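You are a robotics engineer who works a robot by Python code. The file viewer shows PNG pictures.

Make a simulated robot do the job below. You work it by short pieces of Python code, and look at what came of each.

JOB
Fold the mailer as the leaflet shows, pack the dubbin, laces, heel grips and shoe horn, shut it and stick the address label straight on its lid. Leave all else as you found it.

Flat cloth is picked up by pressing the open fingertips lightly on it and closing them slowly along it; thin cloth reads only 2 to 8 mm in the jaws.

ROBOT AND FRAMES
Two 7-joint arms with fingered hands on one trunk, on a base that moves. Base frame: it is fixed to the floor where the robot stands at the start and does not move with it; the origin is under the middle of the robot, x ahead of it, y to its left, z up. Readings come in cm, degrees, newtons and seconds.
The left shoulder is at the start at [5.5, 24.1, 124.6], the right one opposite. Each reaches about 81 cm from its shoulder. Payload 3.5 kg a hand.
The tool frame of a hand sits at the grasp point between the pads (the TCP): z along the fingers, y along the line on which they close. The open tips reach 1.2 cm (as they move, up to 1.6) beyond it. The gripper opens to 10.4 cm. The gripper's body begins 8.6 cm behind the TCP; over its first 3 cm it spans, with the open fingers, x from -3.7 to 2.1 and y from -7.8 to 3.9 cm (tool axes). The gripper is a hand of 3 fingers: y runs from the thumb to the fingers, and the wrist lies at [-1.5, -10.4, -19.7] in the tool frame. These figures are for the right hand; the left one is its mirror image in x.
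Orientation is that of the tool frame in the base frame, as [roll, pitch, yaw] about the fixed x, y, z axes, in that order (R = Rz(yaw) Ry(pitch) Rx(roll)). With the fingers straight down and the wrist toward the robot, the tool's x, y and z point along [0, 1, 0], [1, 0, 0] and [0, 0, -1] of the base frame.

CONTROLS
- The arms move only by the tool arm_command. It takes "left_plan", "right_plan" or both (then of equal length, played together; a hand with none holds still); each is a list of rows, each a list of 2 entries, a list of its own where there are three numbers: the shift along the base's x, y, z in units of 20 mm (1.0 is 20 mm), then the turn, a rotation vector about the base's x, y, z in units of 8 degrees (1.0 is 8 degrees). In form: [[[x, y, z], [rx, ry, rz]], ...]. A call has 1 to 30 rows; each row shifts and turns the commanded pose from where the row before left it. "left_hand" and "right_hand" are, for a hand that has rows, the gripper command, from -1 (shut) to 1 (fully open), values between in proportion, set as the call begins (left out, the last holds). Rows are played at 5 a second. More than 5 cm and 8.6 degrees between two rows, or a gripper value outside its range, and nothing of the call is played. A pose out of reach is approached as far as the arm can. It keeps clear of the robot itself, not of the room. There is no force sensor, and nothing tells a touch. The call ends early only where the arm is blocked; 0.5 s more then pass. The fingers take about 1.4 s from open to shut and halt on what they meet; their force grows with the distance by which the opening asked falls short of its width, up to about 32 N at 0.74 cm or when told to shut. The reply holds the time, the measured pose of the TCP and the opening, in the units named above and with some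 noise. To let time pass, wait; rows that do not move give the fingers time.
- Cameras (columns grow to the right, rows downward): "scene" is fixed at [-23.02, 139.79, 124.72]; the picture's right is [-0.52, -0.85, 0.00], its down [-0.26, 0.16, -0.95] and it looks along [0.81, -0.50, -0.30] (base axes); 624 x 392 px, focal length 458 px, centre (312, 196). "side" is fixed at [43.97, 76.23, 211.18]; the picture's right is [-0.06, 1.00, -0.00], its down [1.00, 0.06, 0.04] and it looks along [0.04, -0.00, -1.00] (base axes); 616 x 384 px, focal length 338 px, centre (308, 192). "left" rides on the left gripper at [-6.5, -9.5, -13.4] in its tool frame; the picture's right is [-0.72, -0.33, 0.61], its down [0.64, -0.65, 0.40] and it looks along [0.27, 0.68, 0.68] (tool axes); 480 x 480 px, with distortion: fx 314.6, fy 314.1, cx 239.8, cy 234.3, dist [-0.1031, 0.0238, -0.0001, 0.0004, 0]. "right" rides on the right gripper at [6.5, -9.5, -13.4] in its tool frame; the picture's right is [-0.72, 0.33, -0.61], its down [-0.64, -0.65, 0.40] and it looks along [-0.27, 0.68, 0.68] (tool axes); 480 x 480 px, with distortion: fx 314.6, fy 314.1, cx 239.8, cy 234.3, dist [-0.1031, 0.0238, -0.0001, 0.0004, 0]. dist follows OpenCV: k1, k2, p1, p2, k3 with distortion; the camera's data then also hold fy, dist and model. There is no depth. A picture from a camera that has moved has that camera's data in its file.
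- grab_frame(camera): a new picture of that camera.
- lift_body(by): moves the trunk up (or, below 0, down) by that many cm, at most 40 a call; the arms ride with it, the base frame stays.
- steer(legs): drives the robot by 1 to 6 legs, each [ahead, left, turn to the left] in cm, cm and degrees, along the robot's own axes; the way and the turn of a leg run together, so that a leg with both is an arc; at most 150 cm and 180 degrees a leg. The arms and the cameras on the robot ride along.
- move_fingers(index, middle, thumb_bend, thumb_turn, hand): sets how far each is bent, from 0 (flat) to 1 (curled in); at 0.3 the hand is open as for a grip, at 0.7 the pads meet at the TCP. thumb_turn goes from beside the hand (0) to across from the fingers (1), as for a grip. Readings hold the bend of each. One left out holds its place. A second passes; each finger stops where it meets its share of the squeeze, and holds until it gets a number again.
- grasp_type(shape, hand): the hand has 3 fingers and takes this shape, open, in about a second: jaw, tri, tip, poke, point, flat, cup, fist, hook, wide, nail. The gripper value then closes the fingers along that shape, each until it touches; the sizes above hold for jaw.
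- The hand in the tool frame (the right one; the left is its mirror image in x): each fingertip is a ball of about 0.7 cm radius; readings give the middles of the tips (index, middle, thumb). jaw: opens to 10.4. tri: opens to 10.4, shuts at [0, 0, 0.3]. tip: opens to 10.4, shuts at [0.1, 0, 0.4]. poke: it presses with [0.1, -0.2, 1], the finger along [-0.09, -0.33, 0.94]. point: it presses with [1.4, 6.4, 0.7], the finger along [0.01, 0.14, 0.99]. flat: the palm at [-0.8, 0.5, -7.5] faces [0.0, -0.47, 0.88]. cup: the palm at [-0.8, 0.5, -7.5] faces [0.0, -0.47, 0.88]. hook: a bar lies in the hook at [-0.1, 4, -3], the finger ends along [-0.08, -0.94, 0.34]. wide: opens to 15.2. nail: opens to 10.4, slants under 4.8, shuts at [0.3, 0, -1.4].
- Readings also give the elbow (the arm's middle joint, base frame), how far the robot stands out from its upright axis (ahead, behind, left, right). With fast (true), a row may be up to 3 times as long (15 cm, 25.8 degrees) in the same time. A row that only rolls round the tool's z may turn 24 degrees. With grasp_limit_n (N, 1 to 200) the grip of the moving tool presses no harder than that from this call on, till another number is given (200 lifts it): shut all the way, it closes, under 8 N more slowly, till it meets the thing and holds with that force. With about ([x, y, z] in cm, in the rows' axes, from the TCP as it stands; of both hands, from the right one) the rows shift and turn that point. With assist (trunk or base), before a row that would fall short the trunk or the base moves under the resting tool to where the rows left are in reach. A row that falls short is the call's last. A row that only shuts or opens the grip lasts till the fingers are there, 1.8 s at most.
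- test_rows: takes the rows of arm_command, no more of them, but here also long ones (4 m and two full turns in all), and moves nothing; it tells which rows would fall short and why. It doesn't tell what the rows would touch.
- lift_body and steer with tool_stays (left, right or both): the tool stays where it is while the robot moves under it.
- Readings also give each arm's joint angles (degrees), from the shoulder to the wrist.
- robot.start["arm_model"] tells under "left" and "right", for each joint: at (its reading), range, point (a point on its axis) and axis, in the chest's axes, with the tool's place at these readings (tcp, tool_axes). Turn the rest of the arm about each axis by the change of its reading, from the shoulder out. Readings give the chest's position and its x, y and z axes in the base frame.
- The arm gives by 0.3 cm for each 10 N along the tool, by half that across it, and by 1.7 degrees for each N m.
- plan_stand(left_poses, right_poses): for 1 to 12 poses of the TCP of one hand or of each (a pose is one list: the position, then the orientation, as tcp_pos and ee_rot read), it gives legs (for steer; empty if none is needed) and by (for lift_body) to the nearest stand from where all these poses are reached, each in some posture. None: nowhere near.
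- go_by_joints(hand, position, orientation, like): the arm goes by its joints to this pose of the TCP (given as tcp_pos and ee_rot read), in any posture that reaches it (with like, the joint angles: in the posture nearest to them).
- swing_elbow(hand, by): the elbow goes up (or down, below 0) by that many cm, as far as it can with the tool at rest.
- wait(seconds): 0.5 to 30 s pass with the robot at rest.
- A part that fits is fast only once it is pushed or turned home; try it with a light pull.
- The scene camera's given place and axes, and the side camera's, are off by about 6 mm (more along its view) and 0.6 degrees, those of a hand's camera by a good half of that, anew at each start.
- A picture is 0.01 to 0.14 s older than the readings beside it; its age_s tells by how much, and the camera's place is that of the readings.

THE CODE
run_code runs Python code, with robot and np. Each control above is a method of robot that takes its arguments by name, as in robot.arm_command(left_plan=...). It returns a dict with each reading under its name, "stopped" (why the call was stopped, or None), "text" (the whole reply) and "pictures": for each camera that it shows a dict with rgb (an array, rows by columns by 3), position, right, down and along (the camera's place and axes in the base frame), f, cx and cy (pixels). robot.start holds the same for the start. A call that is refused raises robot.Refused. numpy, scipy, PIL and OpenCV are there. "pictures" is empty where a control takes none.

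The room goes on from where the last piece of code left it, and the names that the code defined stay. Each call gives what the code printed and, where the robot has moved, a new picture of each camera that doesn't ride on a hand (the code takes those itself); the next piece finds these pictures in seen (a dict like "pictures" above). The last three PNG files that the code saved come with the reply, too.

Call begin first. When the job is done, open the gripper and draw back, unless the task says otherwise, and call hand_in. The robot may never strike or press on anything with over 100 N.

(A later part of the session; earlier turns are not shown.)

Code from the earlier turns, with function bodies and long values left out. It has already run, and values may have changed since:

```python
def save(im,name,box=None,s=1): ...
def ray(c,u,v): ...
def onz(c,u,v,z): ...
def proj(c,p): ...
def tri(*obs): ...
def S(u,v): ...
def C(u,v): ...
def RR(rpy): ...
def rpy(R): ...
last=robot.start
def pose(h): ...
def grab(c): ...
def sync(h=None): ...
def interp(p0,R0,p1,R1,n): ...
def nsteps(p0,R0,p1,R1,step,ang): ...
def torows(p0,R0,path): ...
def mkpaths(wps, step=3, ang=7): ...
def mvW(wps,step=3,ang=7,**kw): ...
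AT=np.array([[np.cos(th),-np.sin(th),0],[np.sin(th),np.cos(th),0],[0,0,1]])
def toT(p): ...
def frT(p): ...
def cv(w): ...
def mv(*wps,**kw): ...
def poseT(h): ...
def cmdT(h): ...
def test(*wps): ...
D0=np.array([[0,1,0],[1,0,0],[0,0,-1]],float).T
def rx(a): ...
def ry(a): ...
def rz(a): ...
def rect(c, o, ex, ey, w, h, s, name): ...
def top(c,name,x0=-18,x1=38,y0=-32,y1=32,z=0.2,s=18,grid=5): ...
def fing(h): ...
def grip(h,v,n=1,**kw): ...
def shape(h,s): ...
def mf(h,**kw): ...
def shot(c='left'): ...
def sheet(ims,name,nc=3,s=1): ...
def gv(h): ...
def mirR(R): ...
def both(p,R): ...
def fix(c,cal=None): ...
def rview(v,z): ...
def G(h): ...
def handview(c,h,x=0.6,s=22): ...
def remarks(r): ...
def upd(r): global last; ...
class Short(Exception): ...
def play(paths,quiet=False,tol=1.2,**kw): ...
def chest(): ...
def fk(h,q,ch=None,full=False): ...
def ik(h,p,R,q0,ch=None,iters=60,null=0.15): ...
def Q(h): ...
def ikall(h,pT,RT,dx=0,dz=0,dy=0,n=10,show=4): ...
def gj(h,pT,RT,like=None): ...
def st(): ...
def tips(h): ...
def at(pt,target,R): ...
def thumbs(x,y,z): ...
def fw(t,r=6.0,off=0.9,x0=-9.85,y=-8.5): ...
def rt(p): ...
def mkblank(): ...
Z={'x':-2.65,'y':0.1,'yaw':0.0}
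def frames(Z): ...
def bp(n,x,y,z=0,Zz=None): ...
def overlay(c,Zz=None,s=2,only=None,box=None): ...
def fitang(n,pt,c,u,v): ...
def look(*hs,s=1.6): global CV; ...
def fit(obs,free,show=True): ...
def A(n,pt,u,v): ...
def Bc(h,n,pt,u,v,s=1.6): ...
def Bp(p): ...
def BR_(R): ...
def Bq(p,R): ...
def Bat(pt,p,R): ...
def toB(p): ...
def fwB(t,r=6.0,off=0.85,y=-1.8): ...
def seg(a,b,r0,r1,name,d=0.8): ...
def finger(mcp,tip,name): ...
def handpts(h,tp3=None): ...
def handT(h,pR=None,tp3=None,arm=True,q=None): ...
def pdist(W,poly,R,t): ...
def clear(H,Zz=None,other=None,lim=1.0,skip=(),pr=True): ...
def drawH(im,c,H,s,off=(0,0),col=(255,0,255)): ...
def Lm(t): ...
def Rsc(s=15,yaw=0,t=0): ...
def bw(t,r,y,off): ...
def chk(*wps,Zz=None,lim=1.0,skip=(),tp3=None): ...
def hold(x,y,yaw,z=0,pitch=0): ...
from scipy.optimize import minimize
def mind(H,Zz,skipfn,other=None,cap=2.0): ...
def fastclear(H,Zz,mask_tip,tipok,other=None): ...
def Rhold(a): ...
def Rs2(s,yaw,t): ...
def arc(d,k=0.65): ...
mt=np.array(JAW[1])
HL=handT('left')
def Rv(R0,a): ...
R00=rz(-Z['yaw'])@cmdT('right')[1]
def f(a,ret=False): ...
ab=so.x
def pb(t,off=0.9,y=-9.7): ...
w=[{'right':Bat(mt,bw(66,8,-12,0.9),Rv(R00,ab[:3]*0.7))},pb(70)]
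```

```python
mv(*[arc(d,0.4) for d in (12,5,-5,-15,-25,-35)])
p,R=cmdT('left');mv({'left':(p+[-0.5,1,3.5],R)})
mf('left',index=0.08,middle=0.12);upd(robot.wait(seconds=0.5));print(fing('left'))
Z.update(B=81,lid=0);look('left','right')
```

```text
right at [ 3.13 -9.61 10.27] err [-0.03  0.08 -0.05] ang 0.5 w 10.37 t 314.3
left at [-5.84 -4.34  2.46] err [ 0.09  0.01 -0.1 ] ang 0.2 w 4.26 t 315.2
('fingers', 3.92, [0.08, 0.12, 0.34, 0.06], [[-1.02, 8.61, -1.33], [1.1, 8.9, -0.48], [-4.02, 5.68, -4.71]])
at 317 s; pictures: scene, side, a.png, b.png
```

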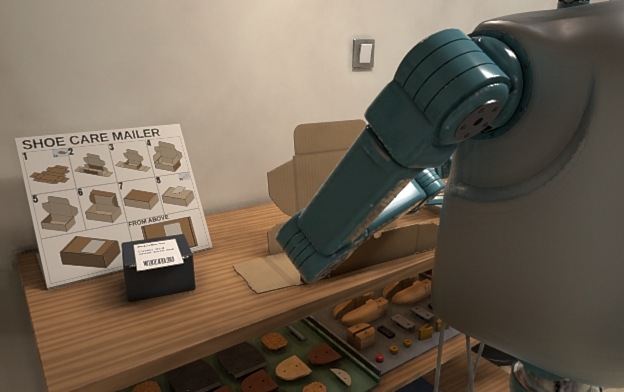

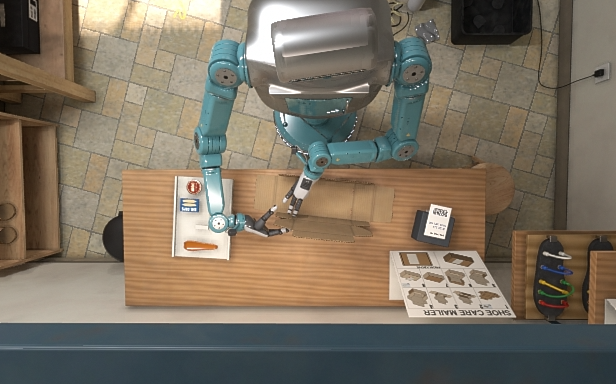

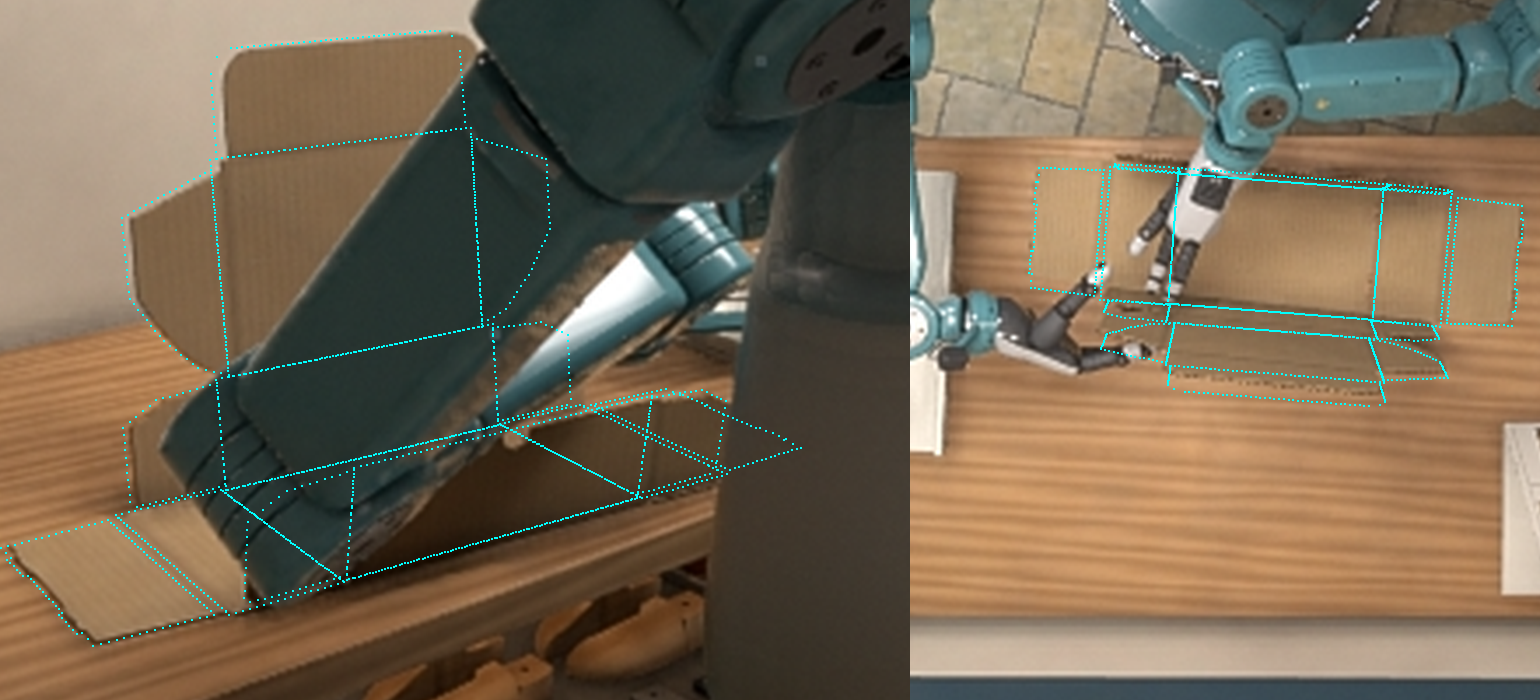

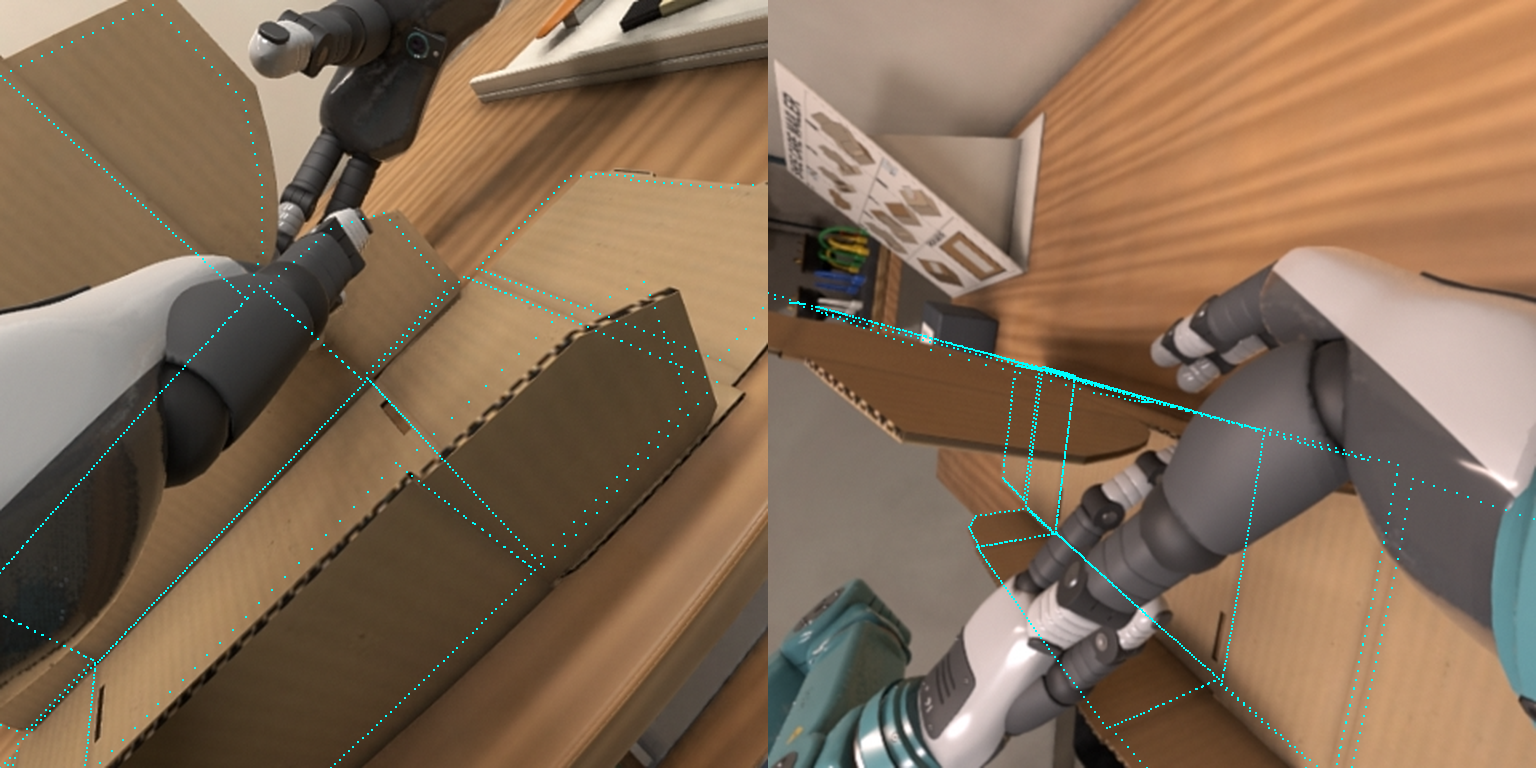

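```python
fit([Bc('left','F',(-14.35,-11),411,474),Bc('left','F',(-7.15,-11),553,586),Bc('left','sR',(-7.3,-18.7),744,395),Bc('left','eFR',(-12.6,-17.7),677,290),Bc('left','eBR',(12.6,-17.7),398,210),
 A('iL',(-6.6,26.45),96,641),A('iL',(6.6,26.45),10,546),A('dL',(25.5,16.45),129,219),A('dL',(20.5,16.45),134,291),A('lid',(28.35,10.1),222,161),A('eBL',(12.6,17.7),129,432),
 A('tuck',(35.05,0),1280,385)],['x','y','yaw','F','B','lid']);Z['dR']=12
mf('left',index=0.12,middle=0.07);print(fing('left'))
TL_=np.array(last['left_fingertips']);lp=TL_[:2].mean(0)
Zo=dict(Z,B=124,lid=0)
def f(a):
    R=Rhold(a);H=handT('left',Bat(lp,[a[3],a[4],0.9],R),arm=False);m=np.array([n[-1] in'T2' and n[:2]!='th' for n in H[2]])
    d=fastclear(H,Zo,m,('floor','table','sR'));lev=(R@(TL_[0]-TL_[1]))[2]
    return np.log(np.exp(-3*d.min(1)).sum())/3+0.03*(a[4]+8)**2+0.05*(a[3]-4.0)**2+3*lev**2
best=min((minimize(f,[y0,p0_,0,4,-8],method='Nelder-Mead',options=dict(maxfev=350,initial_simplex=np.array([y0,p0_,0,4,-8])+np.vstack([np.zeros(5),np.diag([8,5,10,1,1])]))) for y0,p0_ in((-15,-5),(-40,5))),key=lambda s:s.fun)
print(best.x,best.fun);ah=best.x
pRh=Bat(lp,[ah[3],ah[4],0.9],Rhold(ah));clear(handT('left',pRh),Zo,lim=1.5)
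```

```text
{'x': -3.02, 'y': 5.21, 'yaw': -5.78, 'F': 86.08, 'B': 80.72, 'lid': 2.12} res [2.3 0.3 2.1 1.6 1.  1.1 0.9 0.8 2.5 0.3 1.4 2.2]
('fingers', 4.03, [0.14, 0.07, 0.34, 0.06], [[-0.86, 7.95, -0.84], [1.12, 9.64, -1.11], [-4.02, 5.68, -4.71]])
[ 2.64 -6.   -3.72  3.08 -7.16] -0.5164787301809883
    {'idxT/floor': -0.0, 'midT/floor': -0.0, 'idxT/table': 0.2, 'midT/table': 0.2, 'th1/F': 0.9, 'mid2/floor': 1.2, 'mid2/B': 1.2, 'mid1/B': 1.2, 'idx2/B': 1.2, 'idx1/B': 1.2, 'mid1/lid': 1.2, 'idx1/lid': 1.2, 'midT/B': 1.3, 'mid2/lid': 1.3, 'idx2/lid': 1.3, 'wrist/tuck': 1.3, 'th1/eFR': 1.4, 'thT/dR': 1.4, 'mid2/table': 1.4, 'palm/lid': 1.5}
at 318 s; pictures: scene, side
```

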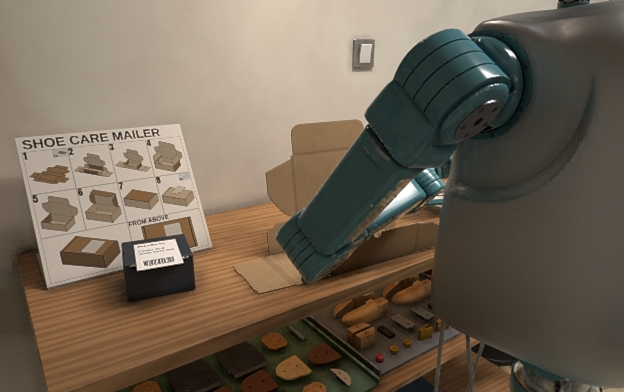

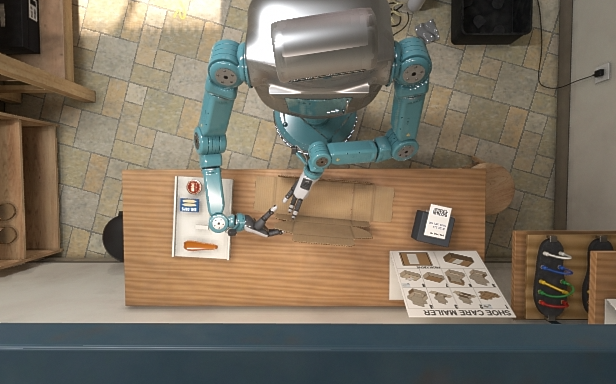

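```python
ah=[-5,-5,-4];Rh=Rhold(ah);hp=np.array([3.2,-8.9,0])
w=[{'left':Bat(lp,hp+[0,0,3.5],Rh)},{'left':Bat(lp,hp+[0,0,1.3],Rh)}];test(*w);chk(*w)
mv(*w,step=1.5,ang=4)
for z in(0.9,0.6):
    mv({'left':Bat(lp,hp+[0,0,z],Rh)});print(toB(tips('left'))[:2])
for i in range(3):
    upd(robot.wait(seconds=0.5));print(last['left_fingertips'][:2],poseT('left')[0]-cmdT('left')[0])
clear(handT('left'),Zo,lim=1.2);print(toT(last['left_elbow']))
```

```text
every row is in reach
left fingertips at the last pose, as now bent (base frame): [[53.2, 71.2, 83.2], [55.2, 73.0, 83.2], [50.9, 68.7, 87.5]]
chk n 3 {'l:idxT/floor': (0.4, 2), 'l:midT/floor': (0.4, 2), 'l:idxT/table': (0.6, 2), 'l:midT/table': (0.6, 2), 'l:th1/F': (0.9, 2)} margin {'left': 19} err {'left': np.float64(0.0)}
left at [-9.36 -2.46  1.06] err [ 0.1   0.04 -0.05] ang 0.2 w 4.03 t 319.6
left at [-9.34 -2.46  0.71] err [0.12 0.04 0.  ] ang 0.0 w 4.03 t 320.3
[[ 2.49 -9.83  0.99]
 [ 4.25 -7.92  0.9 ]]
left at [-9.42 -2.52  0.49] err [ 0.04 -0.01  0.08] ang 0.5 w 3.95 t 321.0
[[ 2.76 -9.87  1.03]
 [ 4.17 -7.96  0.76]]
[[-0.85, 8.34, -1.1], [1.12, 9.64, -1.11]] [ 0.02 -0.05  0.06]
[[-0.85, 8.34, -1.1], [1.12, 9.64, -1.11]] [ 0.01 -0.03  0.07]
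[[-0.85, 8.34, -1.1], [1.05, 9.79, -1.24]] [-0.02  0.05 -0.06]
    {'midT/floor': -0.2, 'idxT/floor': -0.1, 'midT/table': 0.0, 'idxT/table': 0.1, 'th1/F': 0.4, 'th1/eFR': 0.8, 'idxT/sR': 0.8, 'mid2/floor': 1.0, 'th2/F': 1.1, 'mid1/B': 1.1, 'mid2/B': 1.1, 'midT/B': 1.1, 'th2/eFR': 1.1}
[-23.48  28.42  14.82]
at 322 s; pictures: scene, side
```

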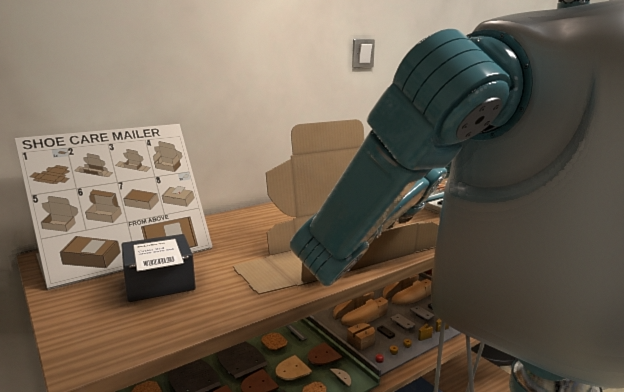

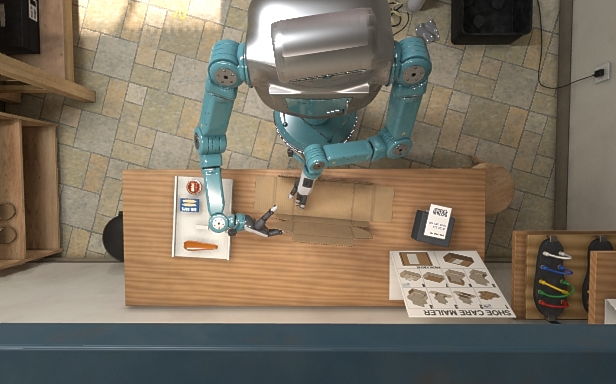

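```python
Rh=Rhold([-5,-8,-4]);mv({'left':Bat(lp,hp+[0,0,0.15],Rh)});print(toB(tips('left'))[:2],last['left_fingertips'][:2])
HL=handT('left');clear(HL,Zo,lim=1.0)
w=[pb(68,y=-9.3)];chk(*w);mv(*w,step=1.5,ang=5)
mv(*[pb(t,y=-9.3) for t in range(76,116,4)]);print(toB(tips('left')),toB(tips('right')))
Z.update(B=110,lid=0);look('left','right')
```

```text
left at [-9.3  -2.56  0.9 ] err [ 0.16 -0.05  0.48] ang 1.6 w 3.95 t 323.2
[[ 3.25 -9.92  1.4 ]
 [ 4.46 -8.1   0.81]] [[-0.92, 8.71, -1.42], [1.03, 9.82, -1.08]]
    {'midT/floor': -0.1, 'midT/table': 0.1, 'idxT/floor': 0.5, 'idx2/B': 0.5, 'idx1/B': 0.5, 'wrist/tuck': 0.5, 'idx2/lid': 0.6, 'idx1/lid': 0.6, 'mid1/B': 0.7, 'idx1/dR': 0.7, 'idxT/table': 0.7, 'mid2/B': 0.8, 'mid1/lid': 0.8, 'idx2/dR': 0.8, 'midT/B': 0.9, 'mid2/lid': 1.0}
chk n 1 {'r:th2/dR': (0.2, 0)} margin {'right': 34} err {'right': np.float64(0.0)}
right at [ 3.45 -7.47 10.24] err [-0.01  0.1   0.15] ang 0.4 w 10.37 t 324.1
right at [-2.46 -6.86  9.61] err [0.14 0.1  0.03] ang 0.2 w 10.37 t 326.6
[[  2.77 -10.16   0.95]
 [  4.68  -8.24   0.99]
 [  0.33 -12.69   4.92]] [[  6.33  -8.81   7.73]
 [  5.81  -9.13   6.12]
 [ -3.08 -14.58  12.13]]
at 327 s; pictures: scene, side, a.png, b.png
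```

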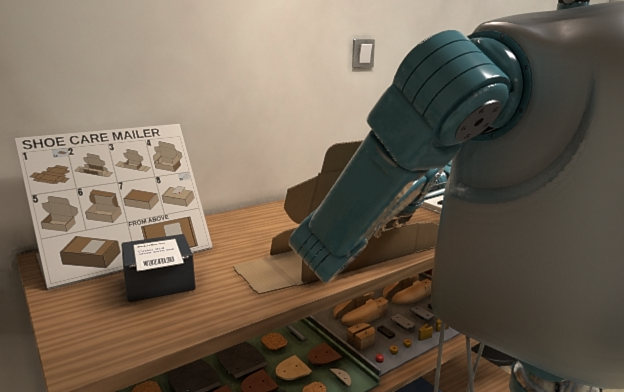

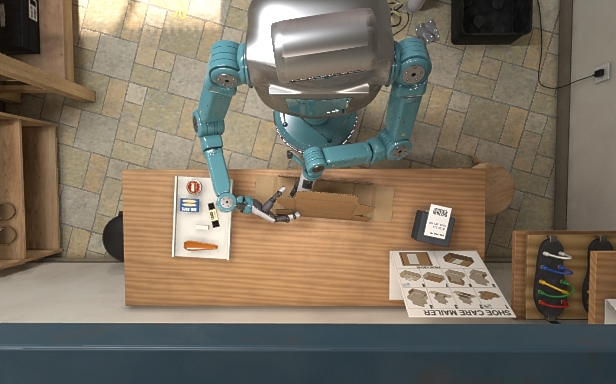

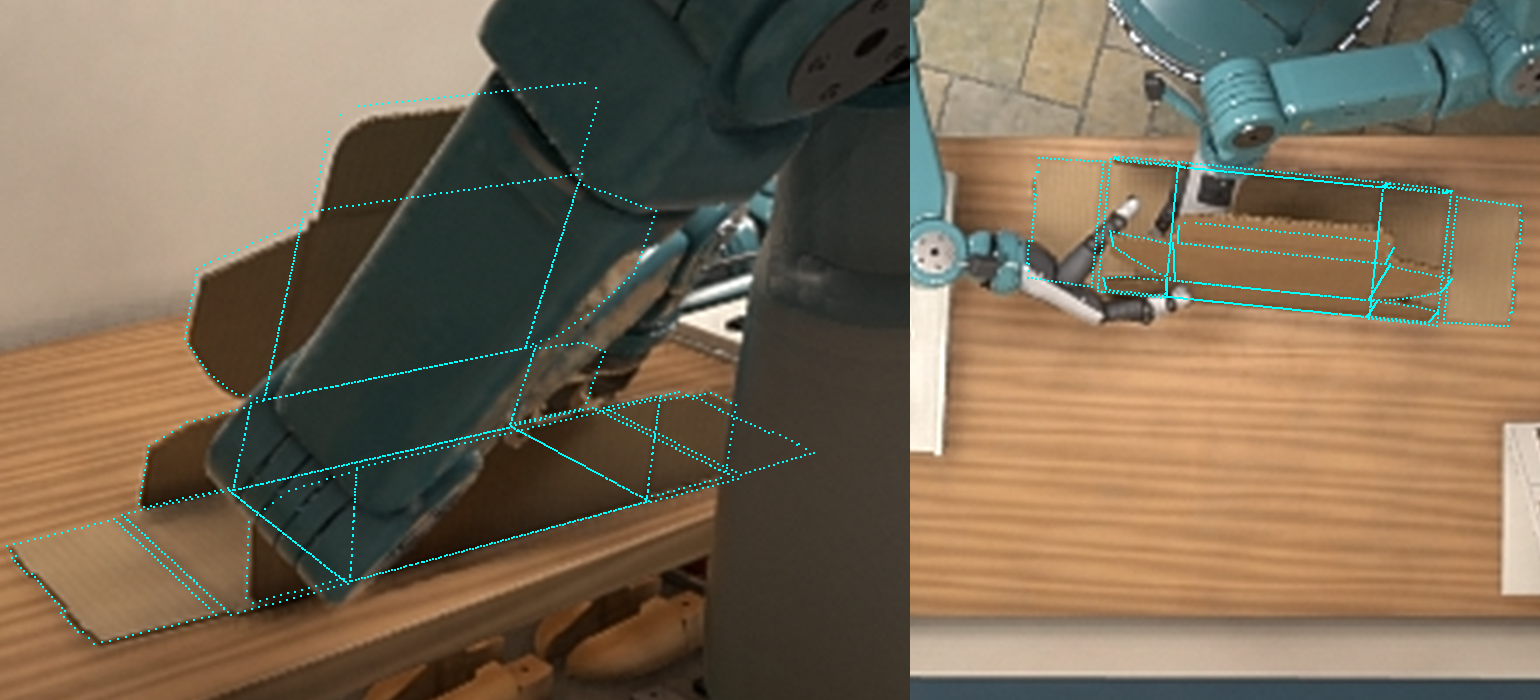

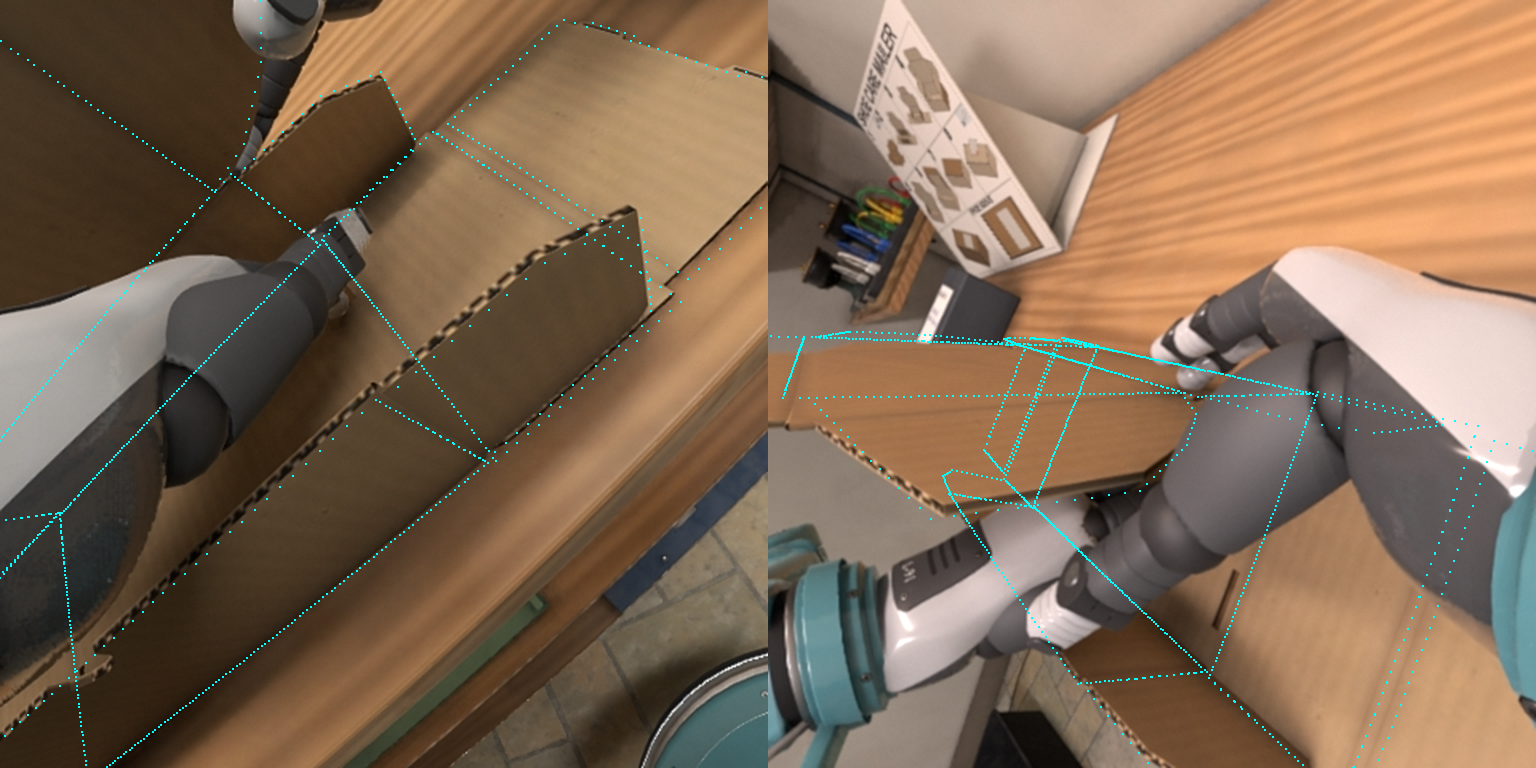

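```python
mv(*[pb(t,y=-9.3) for t in range(115,125,3)]);print(toB(tips('left')),toB(tips('right')))
Z.update(B=122,lid=2);look('left');import shutil;shutil.copy('a.png','c.png')
mv(*[pb(t,y=-9.3) for t in (118,110,100,90,80,70)])
upd(robot.wait(seconds=1.0));Z.update(B=87,lid=2);look('left','right')
```

```text
right at [-3.92 -6.76  8.78] err [0.22 0.04 0.04] ang 0.3 w 10.33 t 327.9
[[  2.9  -10.05   0.94]
 [  4.62  -8.16   0.86]
 [  0.35 -12.7    4.96]] [[  5.01  -8.85   7.37]
 [  4.73  -9.27   5.75]
 [ -4.77 -14.65  10.79]]
right at [ 3.21 -7.58 10.35] err [ 0.02 -0.03  0.2 ] ang 0.5 w 10.36 t 329.6
at 331 s; pictures: scene, side, c.png, a.png, b.png
```

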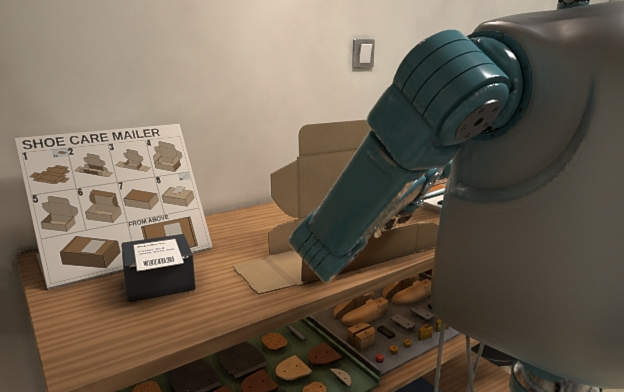

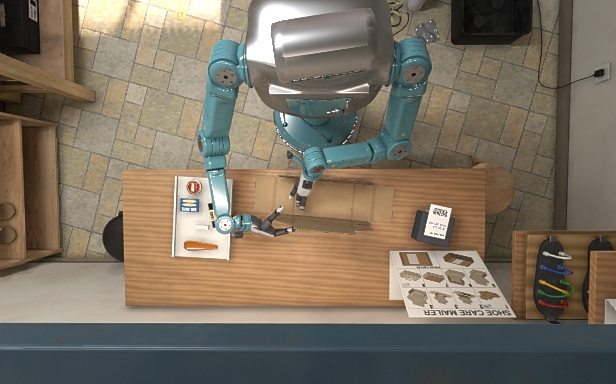

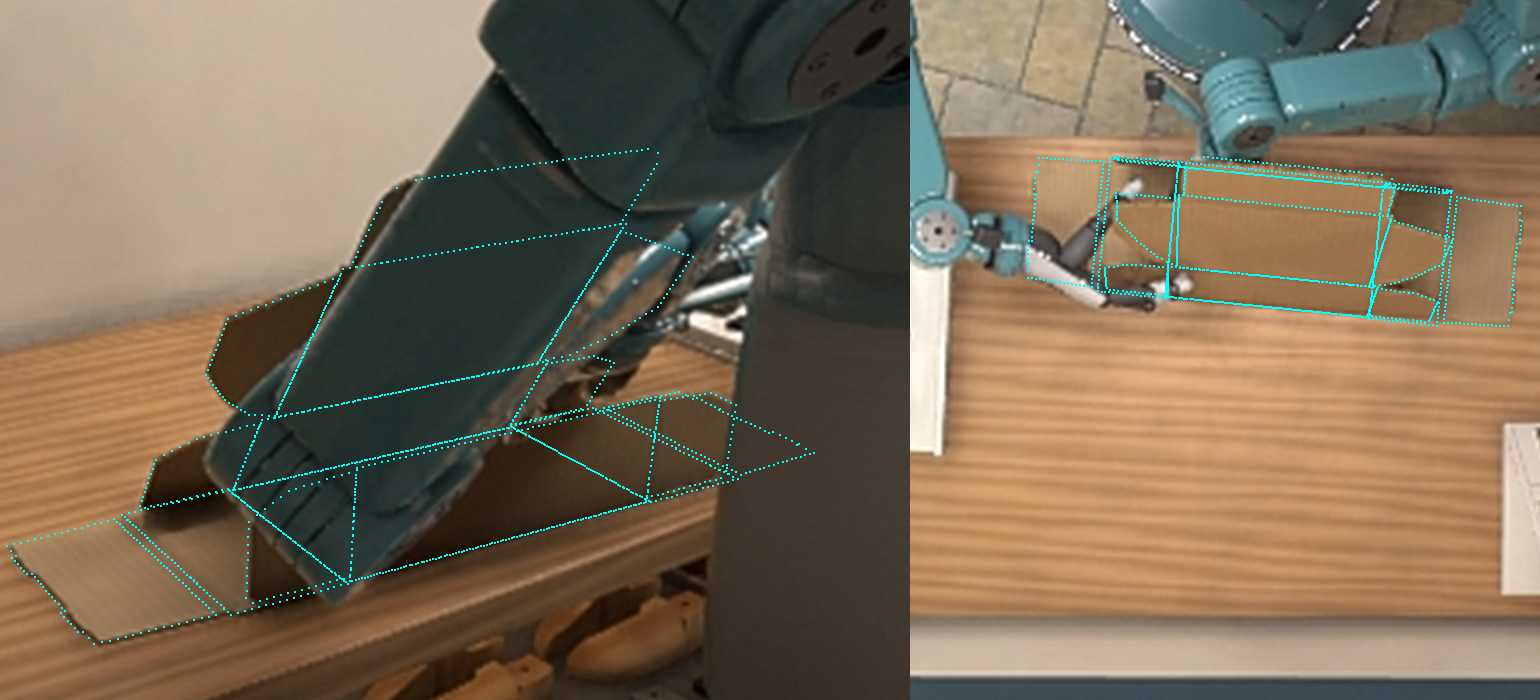

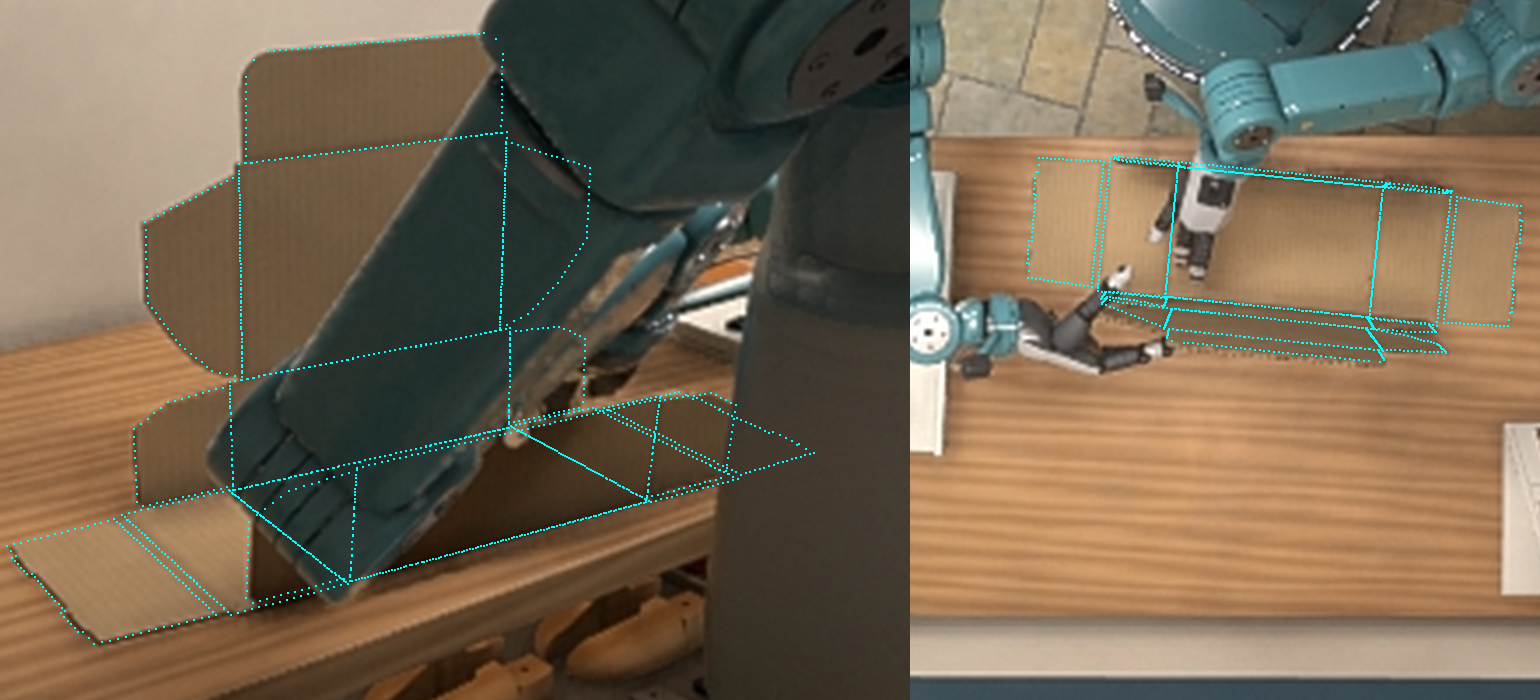

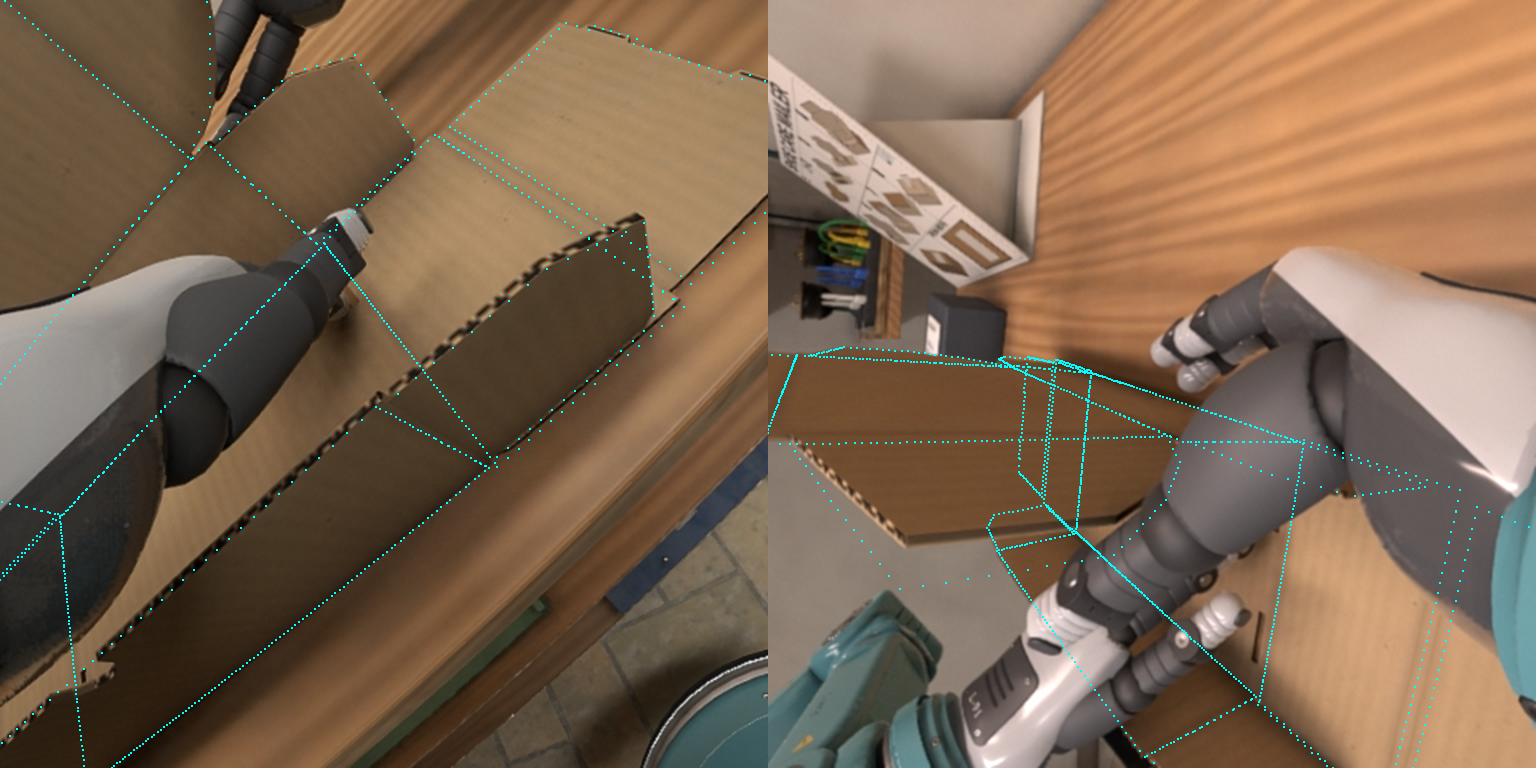

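```python
Z.update(dR=4)
hp=np.array([2.8,0.5,0])
p,R=cmdT('right')
mv({'left':(cmdT('left')[0]+[0,0,2],None),'right':(p+[1,-10,2],R)},{'left':Bat(lp,hp+[0,0,2.5],Rh)})
mv({'left':Bat(lp,hp+[0,0,0.3],Rh)},step=0.7);print(toB(tips('left')))
shape('right','point');upd(robot.wait(seconds=1));print(fing('right'))
ip=np.array(last['right_fingertips'][0])
def ear(phi,fb,sd,rho=5.2,off=0.85,z=4.2):
    f=np.radians(phi);e=np.array([-fb*np.sin(f),sd*np.cos(f),0]);n=np.array([fb*np.cos(f),sd*np.sin(f),0])
    return np.array([7.3*fb,11*sd,z])+rho*e+off*n
Re=rz(70)@ry(-42)@D0
HL=handT('left')
for fb,nm_ in((1,'eBR'),(-1,'eFR')):
    for phi in(0,45,90,115):
        pR=Bat(ip,ear(phi,fb,-1),Re);print(nm_,phi,ik('right',frT(pR[0]),AT@pR[1],Q('right'))[1:]);clear(handT('right',pR),dict(Z,**{nm_:phi}),HL,lim=0.8)
```

```text
left at [-8.95  6.8   2.84] err [-0.04 -0.09  0.07] ang 0.2 w 3.97 t 332.7
right at [  4.29 -17.61  12.27] err [ 0.09 -0.07  0.12] ang 0.5 w 10.36 t 332.7
left at [-8.76  6.89  0.87] err [0.15 0.   0.3 ] ang 1.1 w 3.97 t 333.9
[[ 2.57 -0.38  1.01]
 [ 3.97  1.4   0.87]
 [ 0.05 -3.11  5.21]]
('point', 0.0, [0.29, 1.0, 1.0, 0.87], [[1.21, 5.96, 0.26], [-1.04, -0.67, -5.6], [1.8, 3.13, -2.67]])
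eBR 0 (np.float64(3.43024715318955e-14), np.float64(44.33549526823114))
    {'cam/tray': -1.0, 'idx2/eBR': -0.7, 'wrist/tray': -0.5, 'idxT/eBR': -0.4, 'palm/tray': -0.1, 'idx1/eBR': 0.3, 'fore/tray': 0.3, 'th2/iR': 0.7}
eBR 45 (np.float64(3.6712472710729955e-14), np.float64(44.745269163051645))
    {'wrist/tray': -0.5, 'idxT/eBR': -0.1, 'fore/tray': 0.3, 'idx2/eBR': 0.4, 'th2/iR': 0.7}
eBR 90 (np.float64(2.6569968576430758e-14), np.float64(43.58429416082252))
    {'wrist/tray': -0.5, 'idxT/eBR': -0.0, 'fore/tray': 0.3, 'th2/sR': 0.7}
eBR 115 (np.float64(1.839122102469939e-14), np.float64(42.65030826502181))
    {'wrist/tray': -0.4, 'idxT/eBR': -0.0, 'fore/tray': 0.3, 'th2/sR': 0.7}
eFR 0 (np.float64(2.6107769897907423e-14), np.float64(36.75458778447609))
    {'idxT/eFR': -0.2, 'idx2/eFR': -0.0}
eFR 45 (np.float64(1.6579275050687937e-14), np.float64(42.213413508057215))
    {'idxT/eFR': -0.1, 'th2/iR': 0.7}
eFR 90 (np.float64(5.6012392844719235e-15), np.float64(44.03955516491202))
    {'idxT/eFR': -0.0, 'wrist/tray': 0.4, 'th2/sR': 0.7}
eFR 115 (np.float64(1.5766808383168323e-14), np.float64(42.978176682293125))
    {'idxT/eFR': 0.0, 'wrist/tray': 0.5, 'th2/sR': 0.7}
at 336 s; pictures: scene, side
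```

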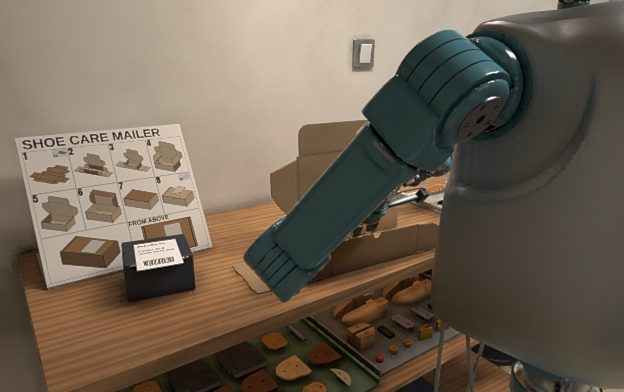

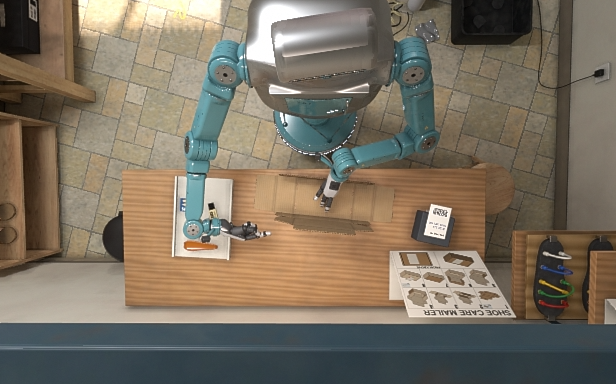

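```python
ReB=rz(92)@ry(-22)@D0;ReF=rz(70)@ry(-22)@D0
for fb,nm_,Re in((1,'eBR',ReB),(-1,'eFR',ReF)):
    for phi in(-10,45,90,115):
        pR=Bat(ip,ear(phi,fb,-1),Re);print(nm_,phi,ik('right',frT(pR[0]),AT@pR[1],Q('right'))[1:]);clear(handT('right',pR),dict(Z,**{nm_:max(0,phi)}),HL,lim=0.8)
w=[{'right':Bat(ip,[10,-21,11],ReB)},{'right':Bat(ip,[9.5,-19,4.5],ReB)},{'right':Bat(ip,ear(-10,1,-1),ReB)}];chk(*w);test(*w)
```

```text
eBR -10 (np.float64(4.430094511795519e-14), np.float64(34.06138880387235))
    {'idx2/eBR': 0.7, 'idxT/eBR': 0.8}
eBR 45 (np.float64(1.0961312577121335e-14), np.float64(38.309345339608115))
    {'idxT/eBR': -0.1, 'idx2/eBR': 0.5}
eBR 90 (np.float64(3.774756230679032e-14), np.float64(42.29474384253453))
    {'idxT/eBR': -0.0, 'idx2/eBR': 0.8}
eBR 115 (np.float64(3.3138803628646826e-14), np.float64(43.821172620700835))
    {'idxT/eBR': -0.0, 'idx2/eBR': 0.7}
eFR -10 (np.float64(2.696275621077795e-14), np.float64(18.928949357857107))
    {'idxT/eFR': 0.7, 'idx2/eFR': 0.7}
eFR 45 (np.float64(3.081048119019228e-14), np.float64(26.692110592248042))
    {'idxT/eFR': -0.1, 'idx2/eFR': 0.5}
eFR 90 (np.float64(1.8247603167889865e-14), np.float64(29.369314598347515))
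    {'idxT/eFR': -0.0, 'idx2/eFR': 0.7}
eFR 115 (np.float64(8.161205594945084e-15), np.float64(28.694614887818076))
    {'idxT/eFR': 0.0, 'idx2/eFR': 0.7}
chk n 18 {'r:idx2/eBR': (0.7, 17), 'r:idxT/eBR': (0.8, 17)} margin {'right': 17} err {'right': np.float64(0.0)}
every row is in reach
right fingertips at the last pose, as now bent (base frame): [[59.6, 64.8, 86.2], [61.8, 56.4, 89.3], [59.0, 61.1, 88.0]]
at 336 s; pictures: scene, side
```

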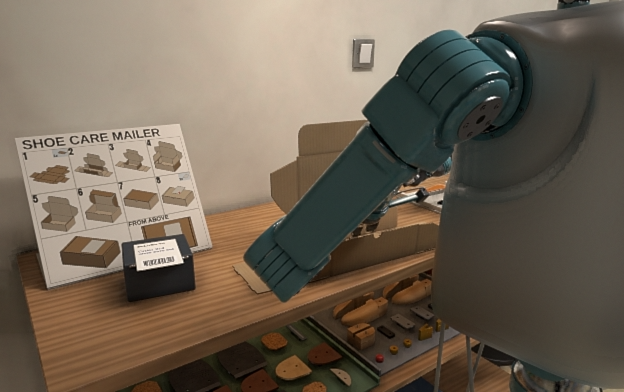

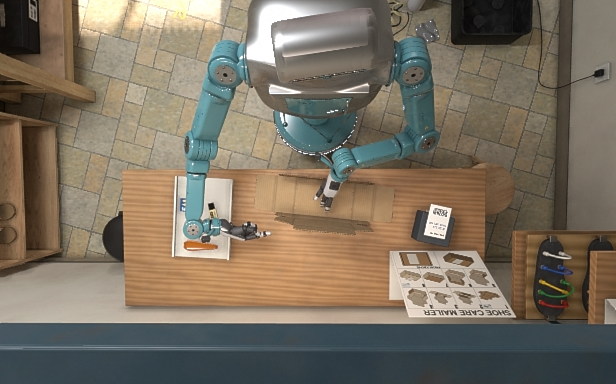

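```python
mv(*w);print(Q('right'))
mv(*[{'right':Bat(ip,ear(phi,1,-1),ReB)} for phi in range(-4,61,8)])
Z['eBR']=58;look('left','right')
```

```text
right at [  5.27 -17.4    2.14] err [ 0.07 -0.12 -0.07] ang 0.3 w 0.0 t 341.8
[ 45.   27.2 -22.5  57.8  93.3 -84.2 -86.9]
right at [ -0.39 -15.19   2.19] err [ 0.03 -0.12 -0.02] ang 0.3 w 9.59 t 344.1
at 344 s; pictures: scene, side, a.png, b.png
```

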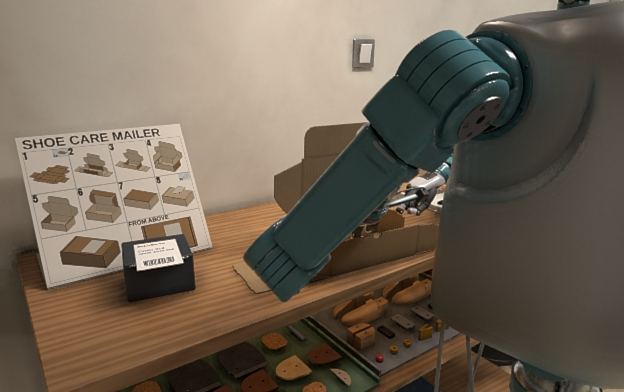

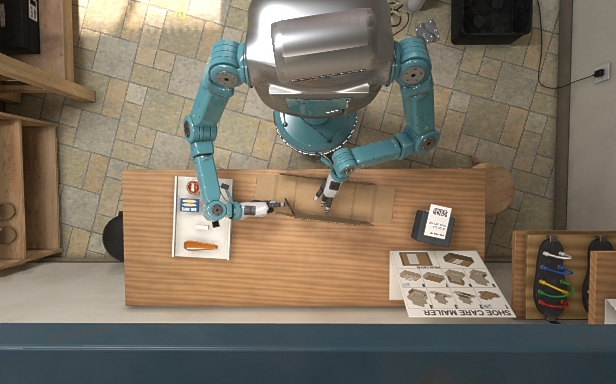

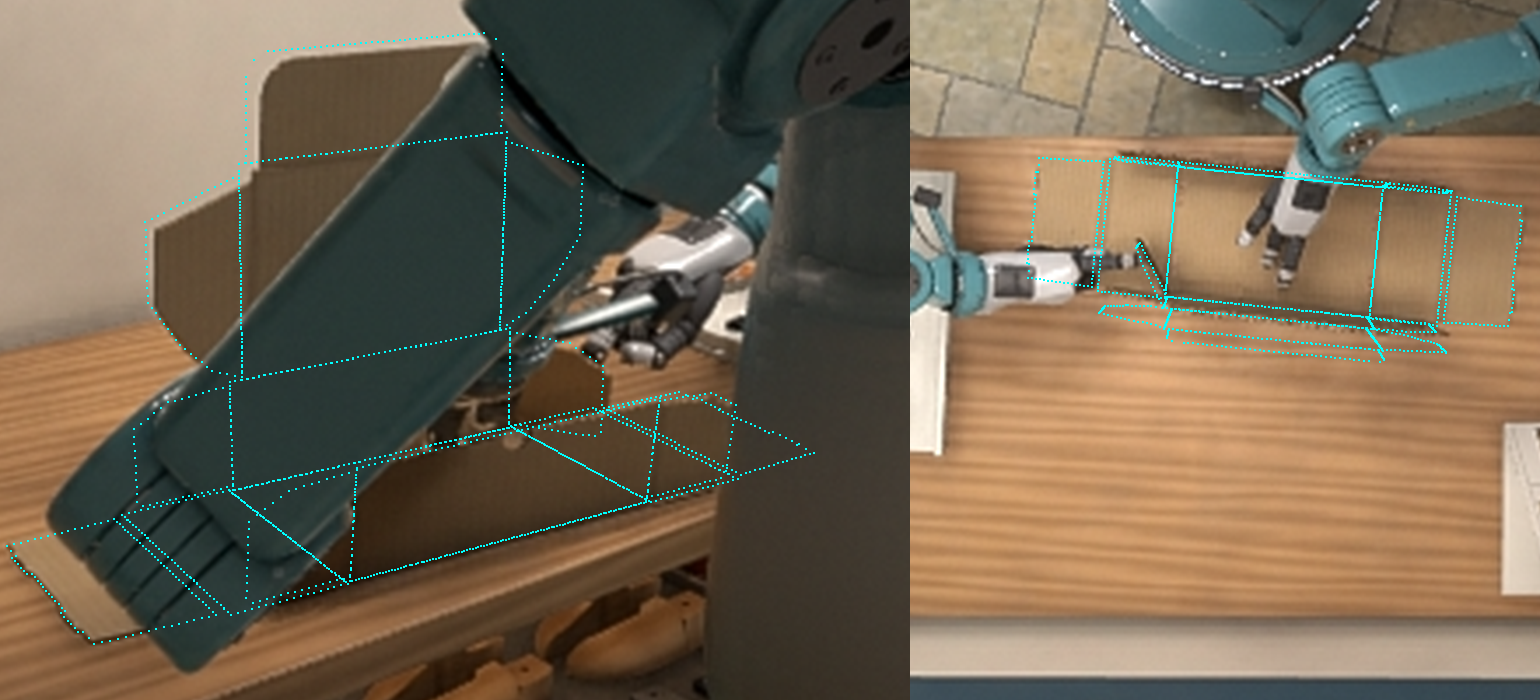

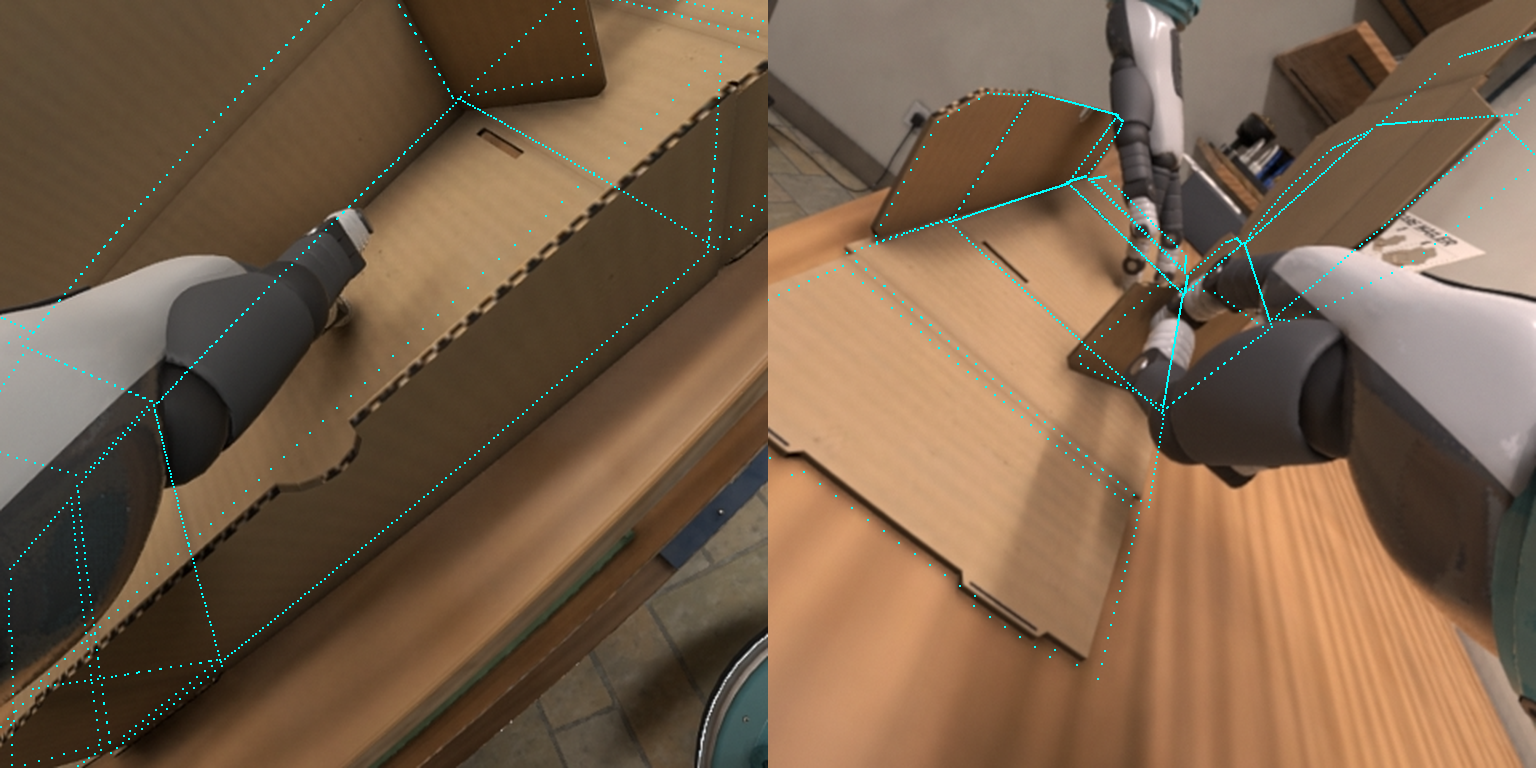

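```python
mv(*[{'right':Bat(ip,ear(phi,1,-1),ReB)} for phi in range(66,115,6)])
Z['eBR']=112;ims=[overlay(G('left'),s=1.6,only=['eBR','floor'])]
mv(*[{'right':Bat(ip,ear(phi,1,-1),ReB)} for phi in (100,85,70,55)])
Z['eBR']=80;look('left','right');save(ims[0],'c.png')
```

```text
right at [ -1.01 -10.54   2.35] err [-0.04 -0.22  0.14] ang 0.3 w 9.59 t 346.4
right at [ -0.14 -15.63   2.28] err [ 0.01 -0.19  0.07] ang 0.3 w 9.59 t 347.7
at 348 s; pictures: scene, side, a.png, b.png, c.png
```

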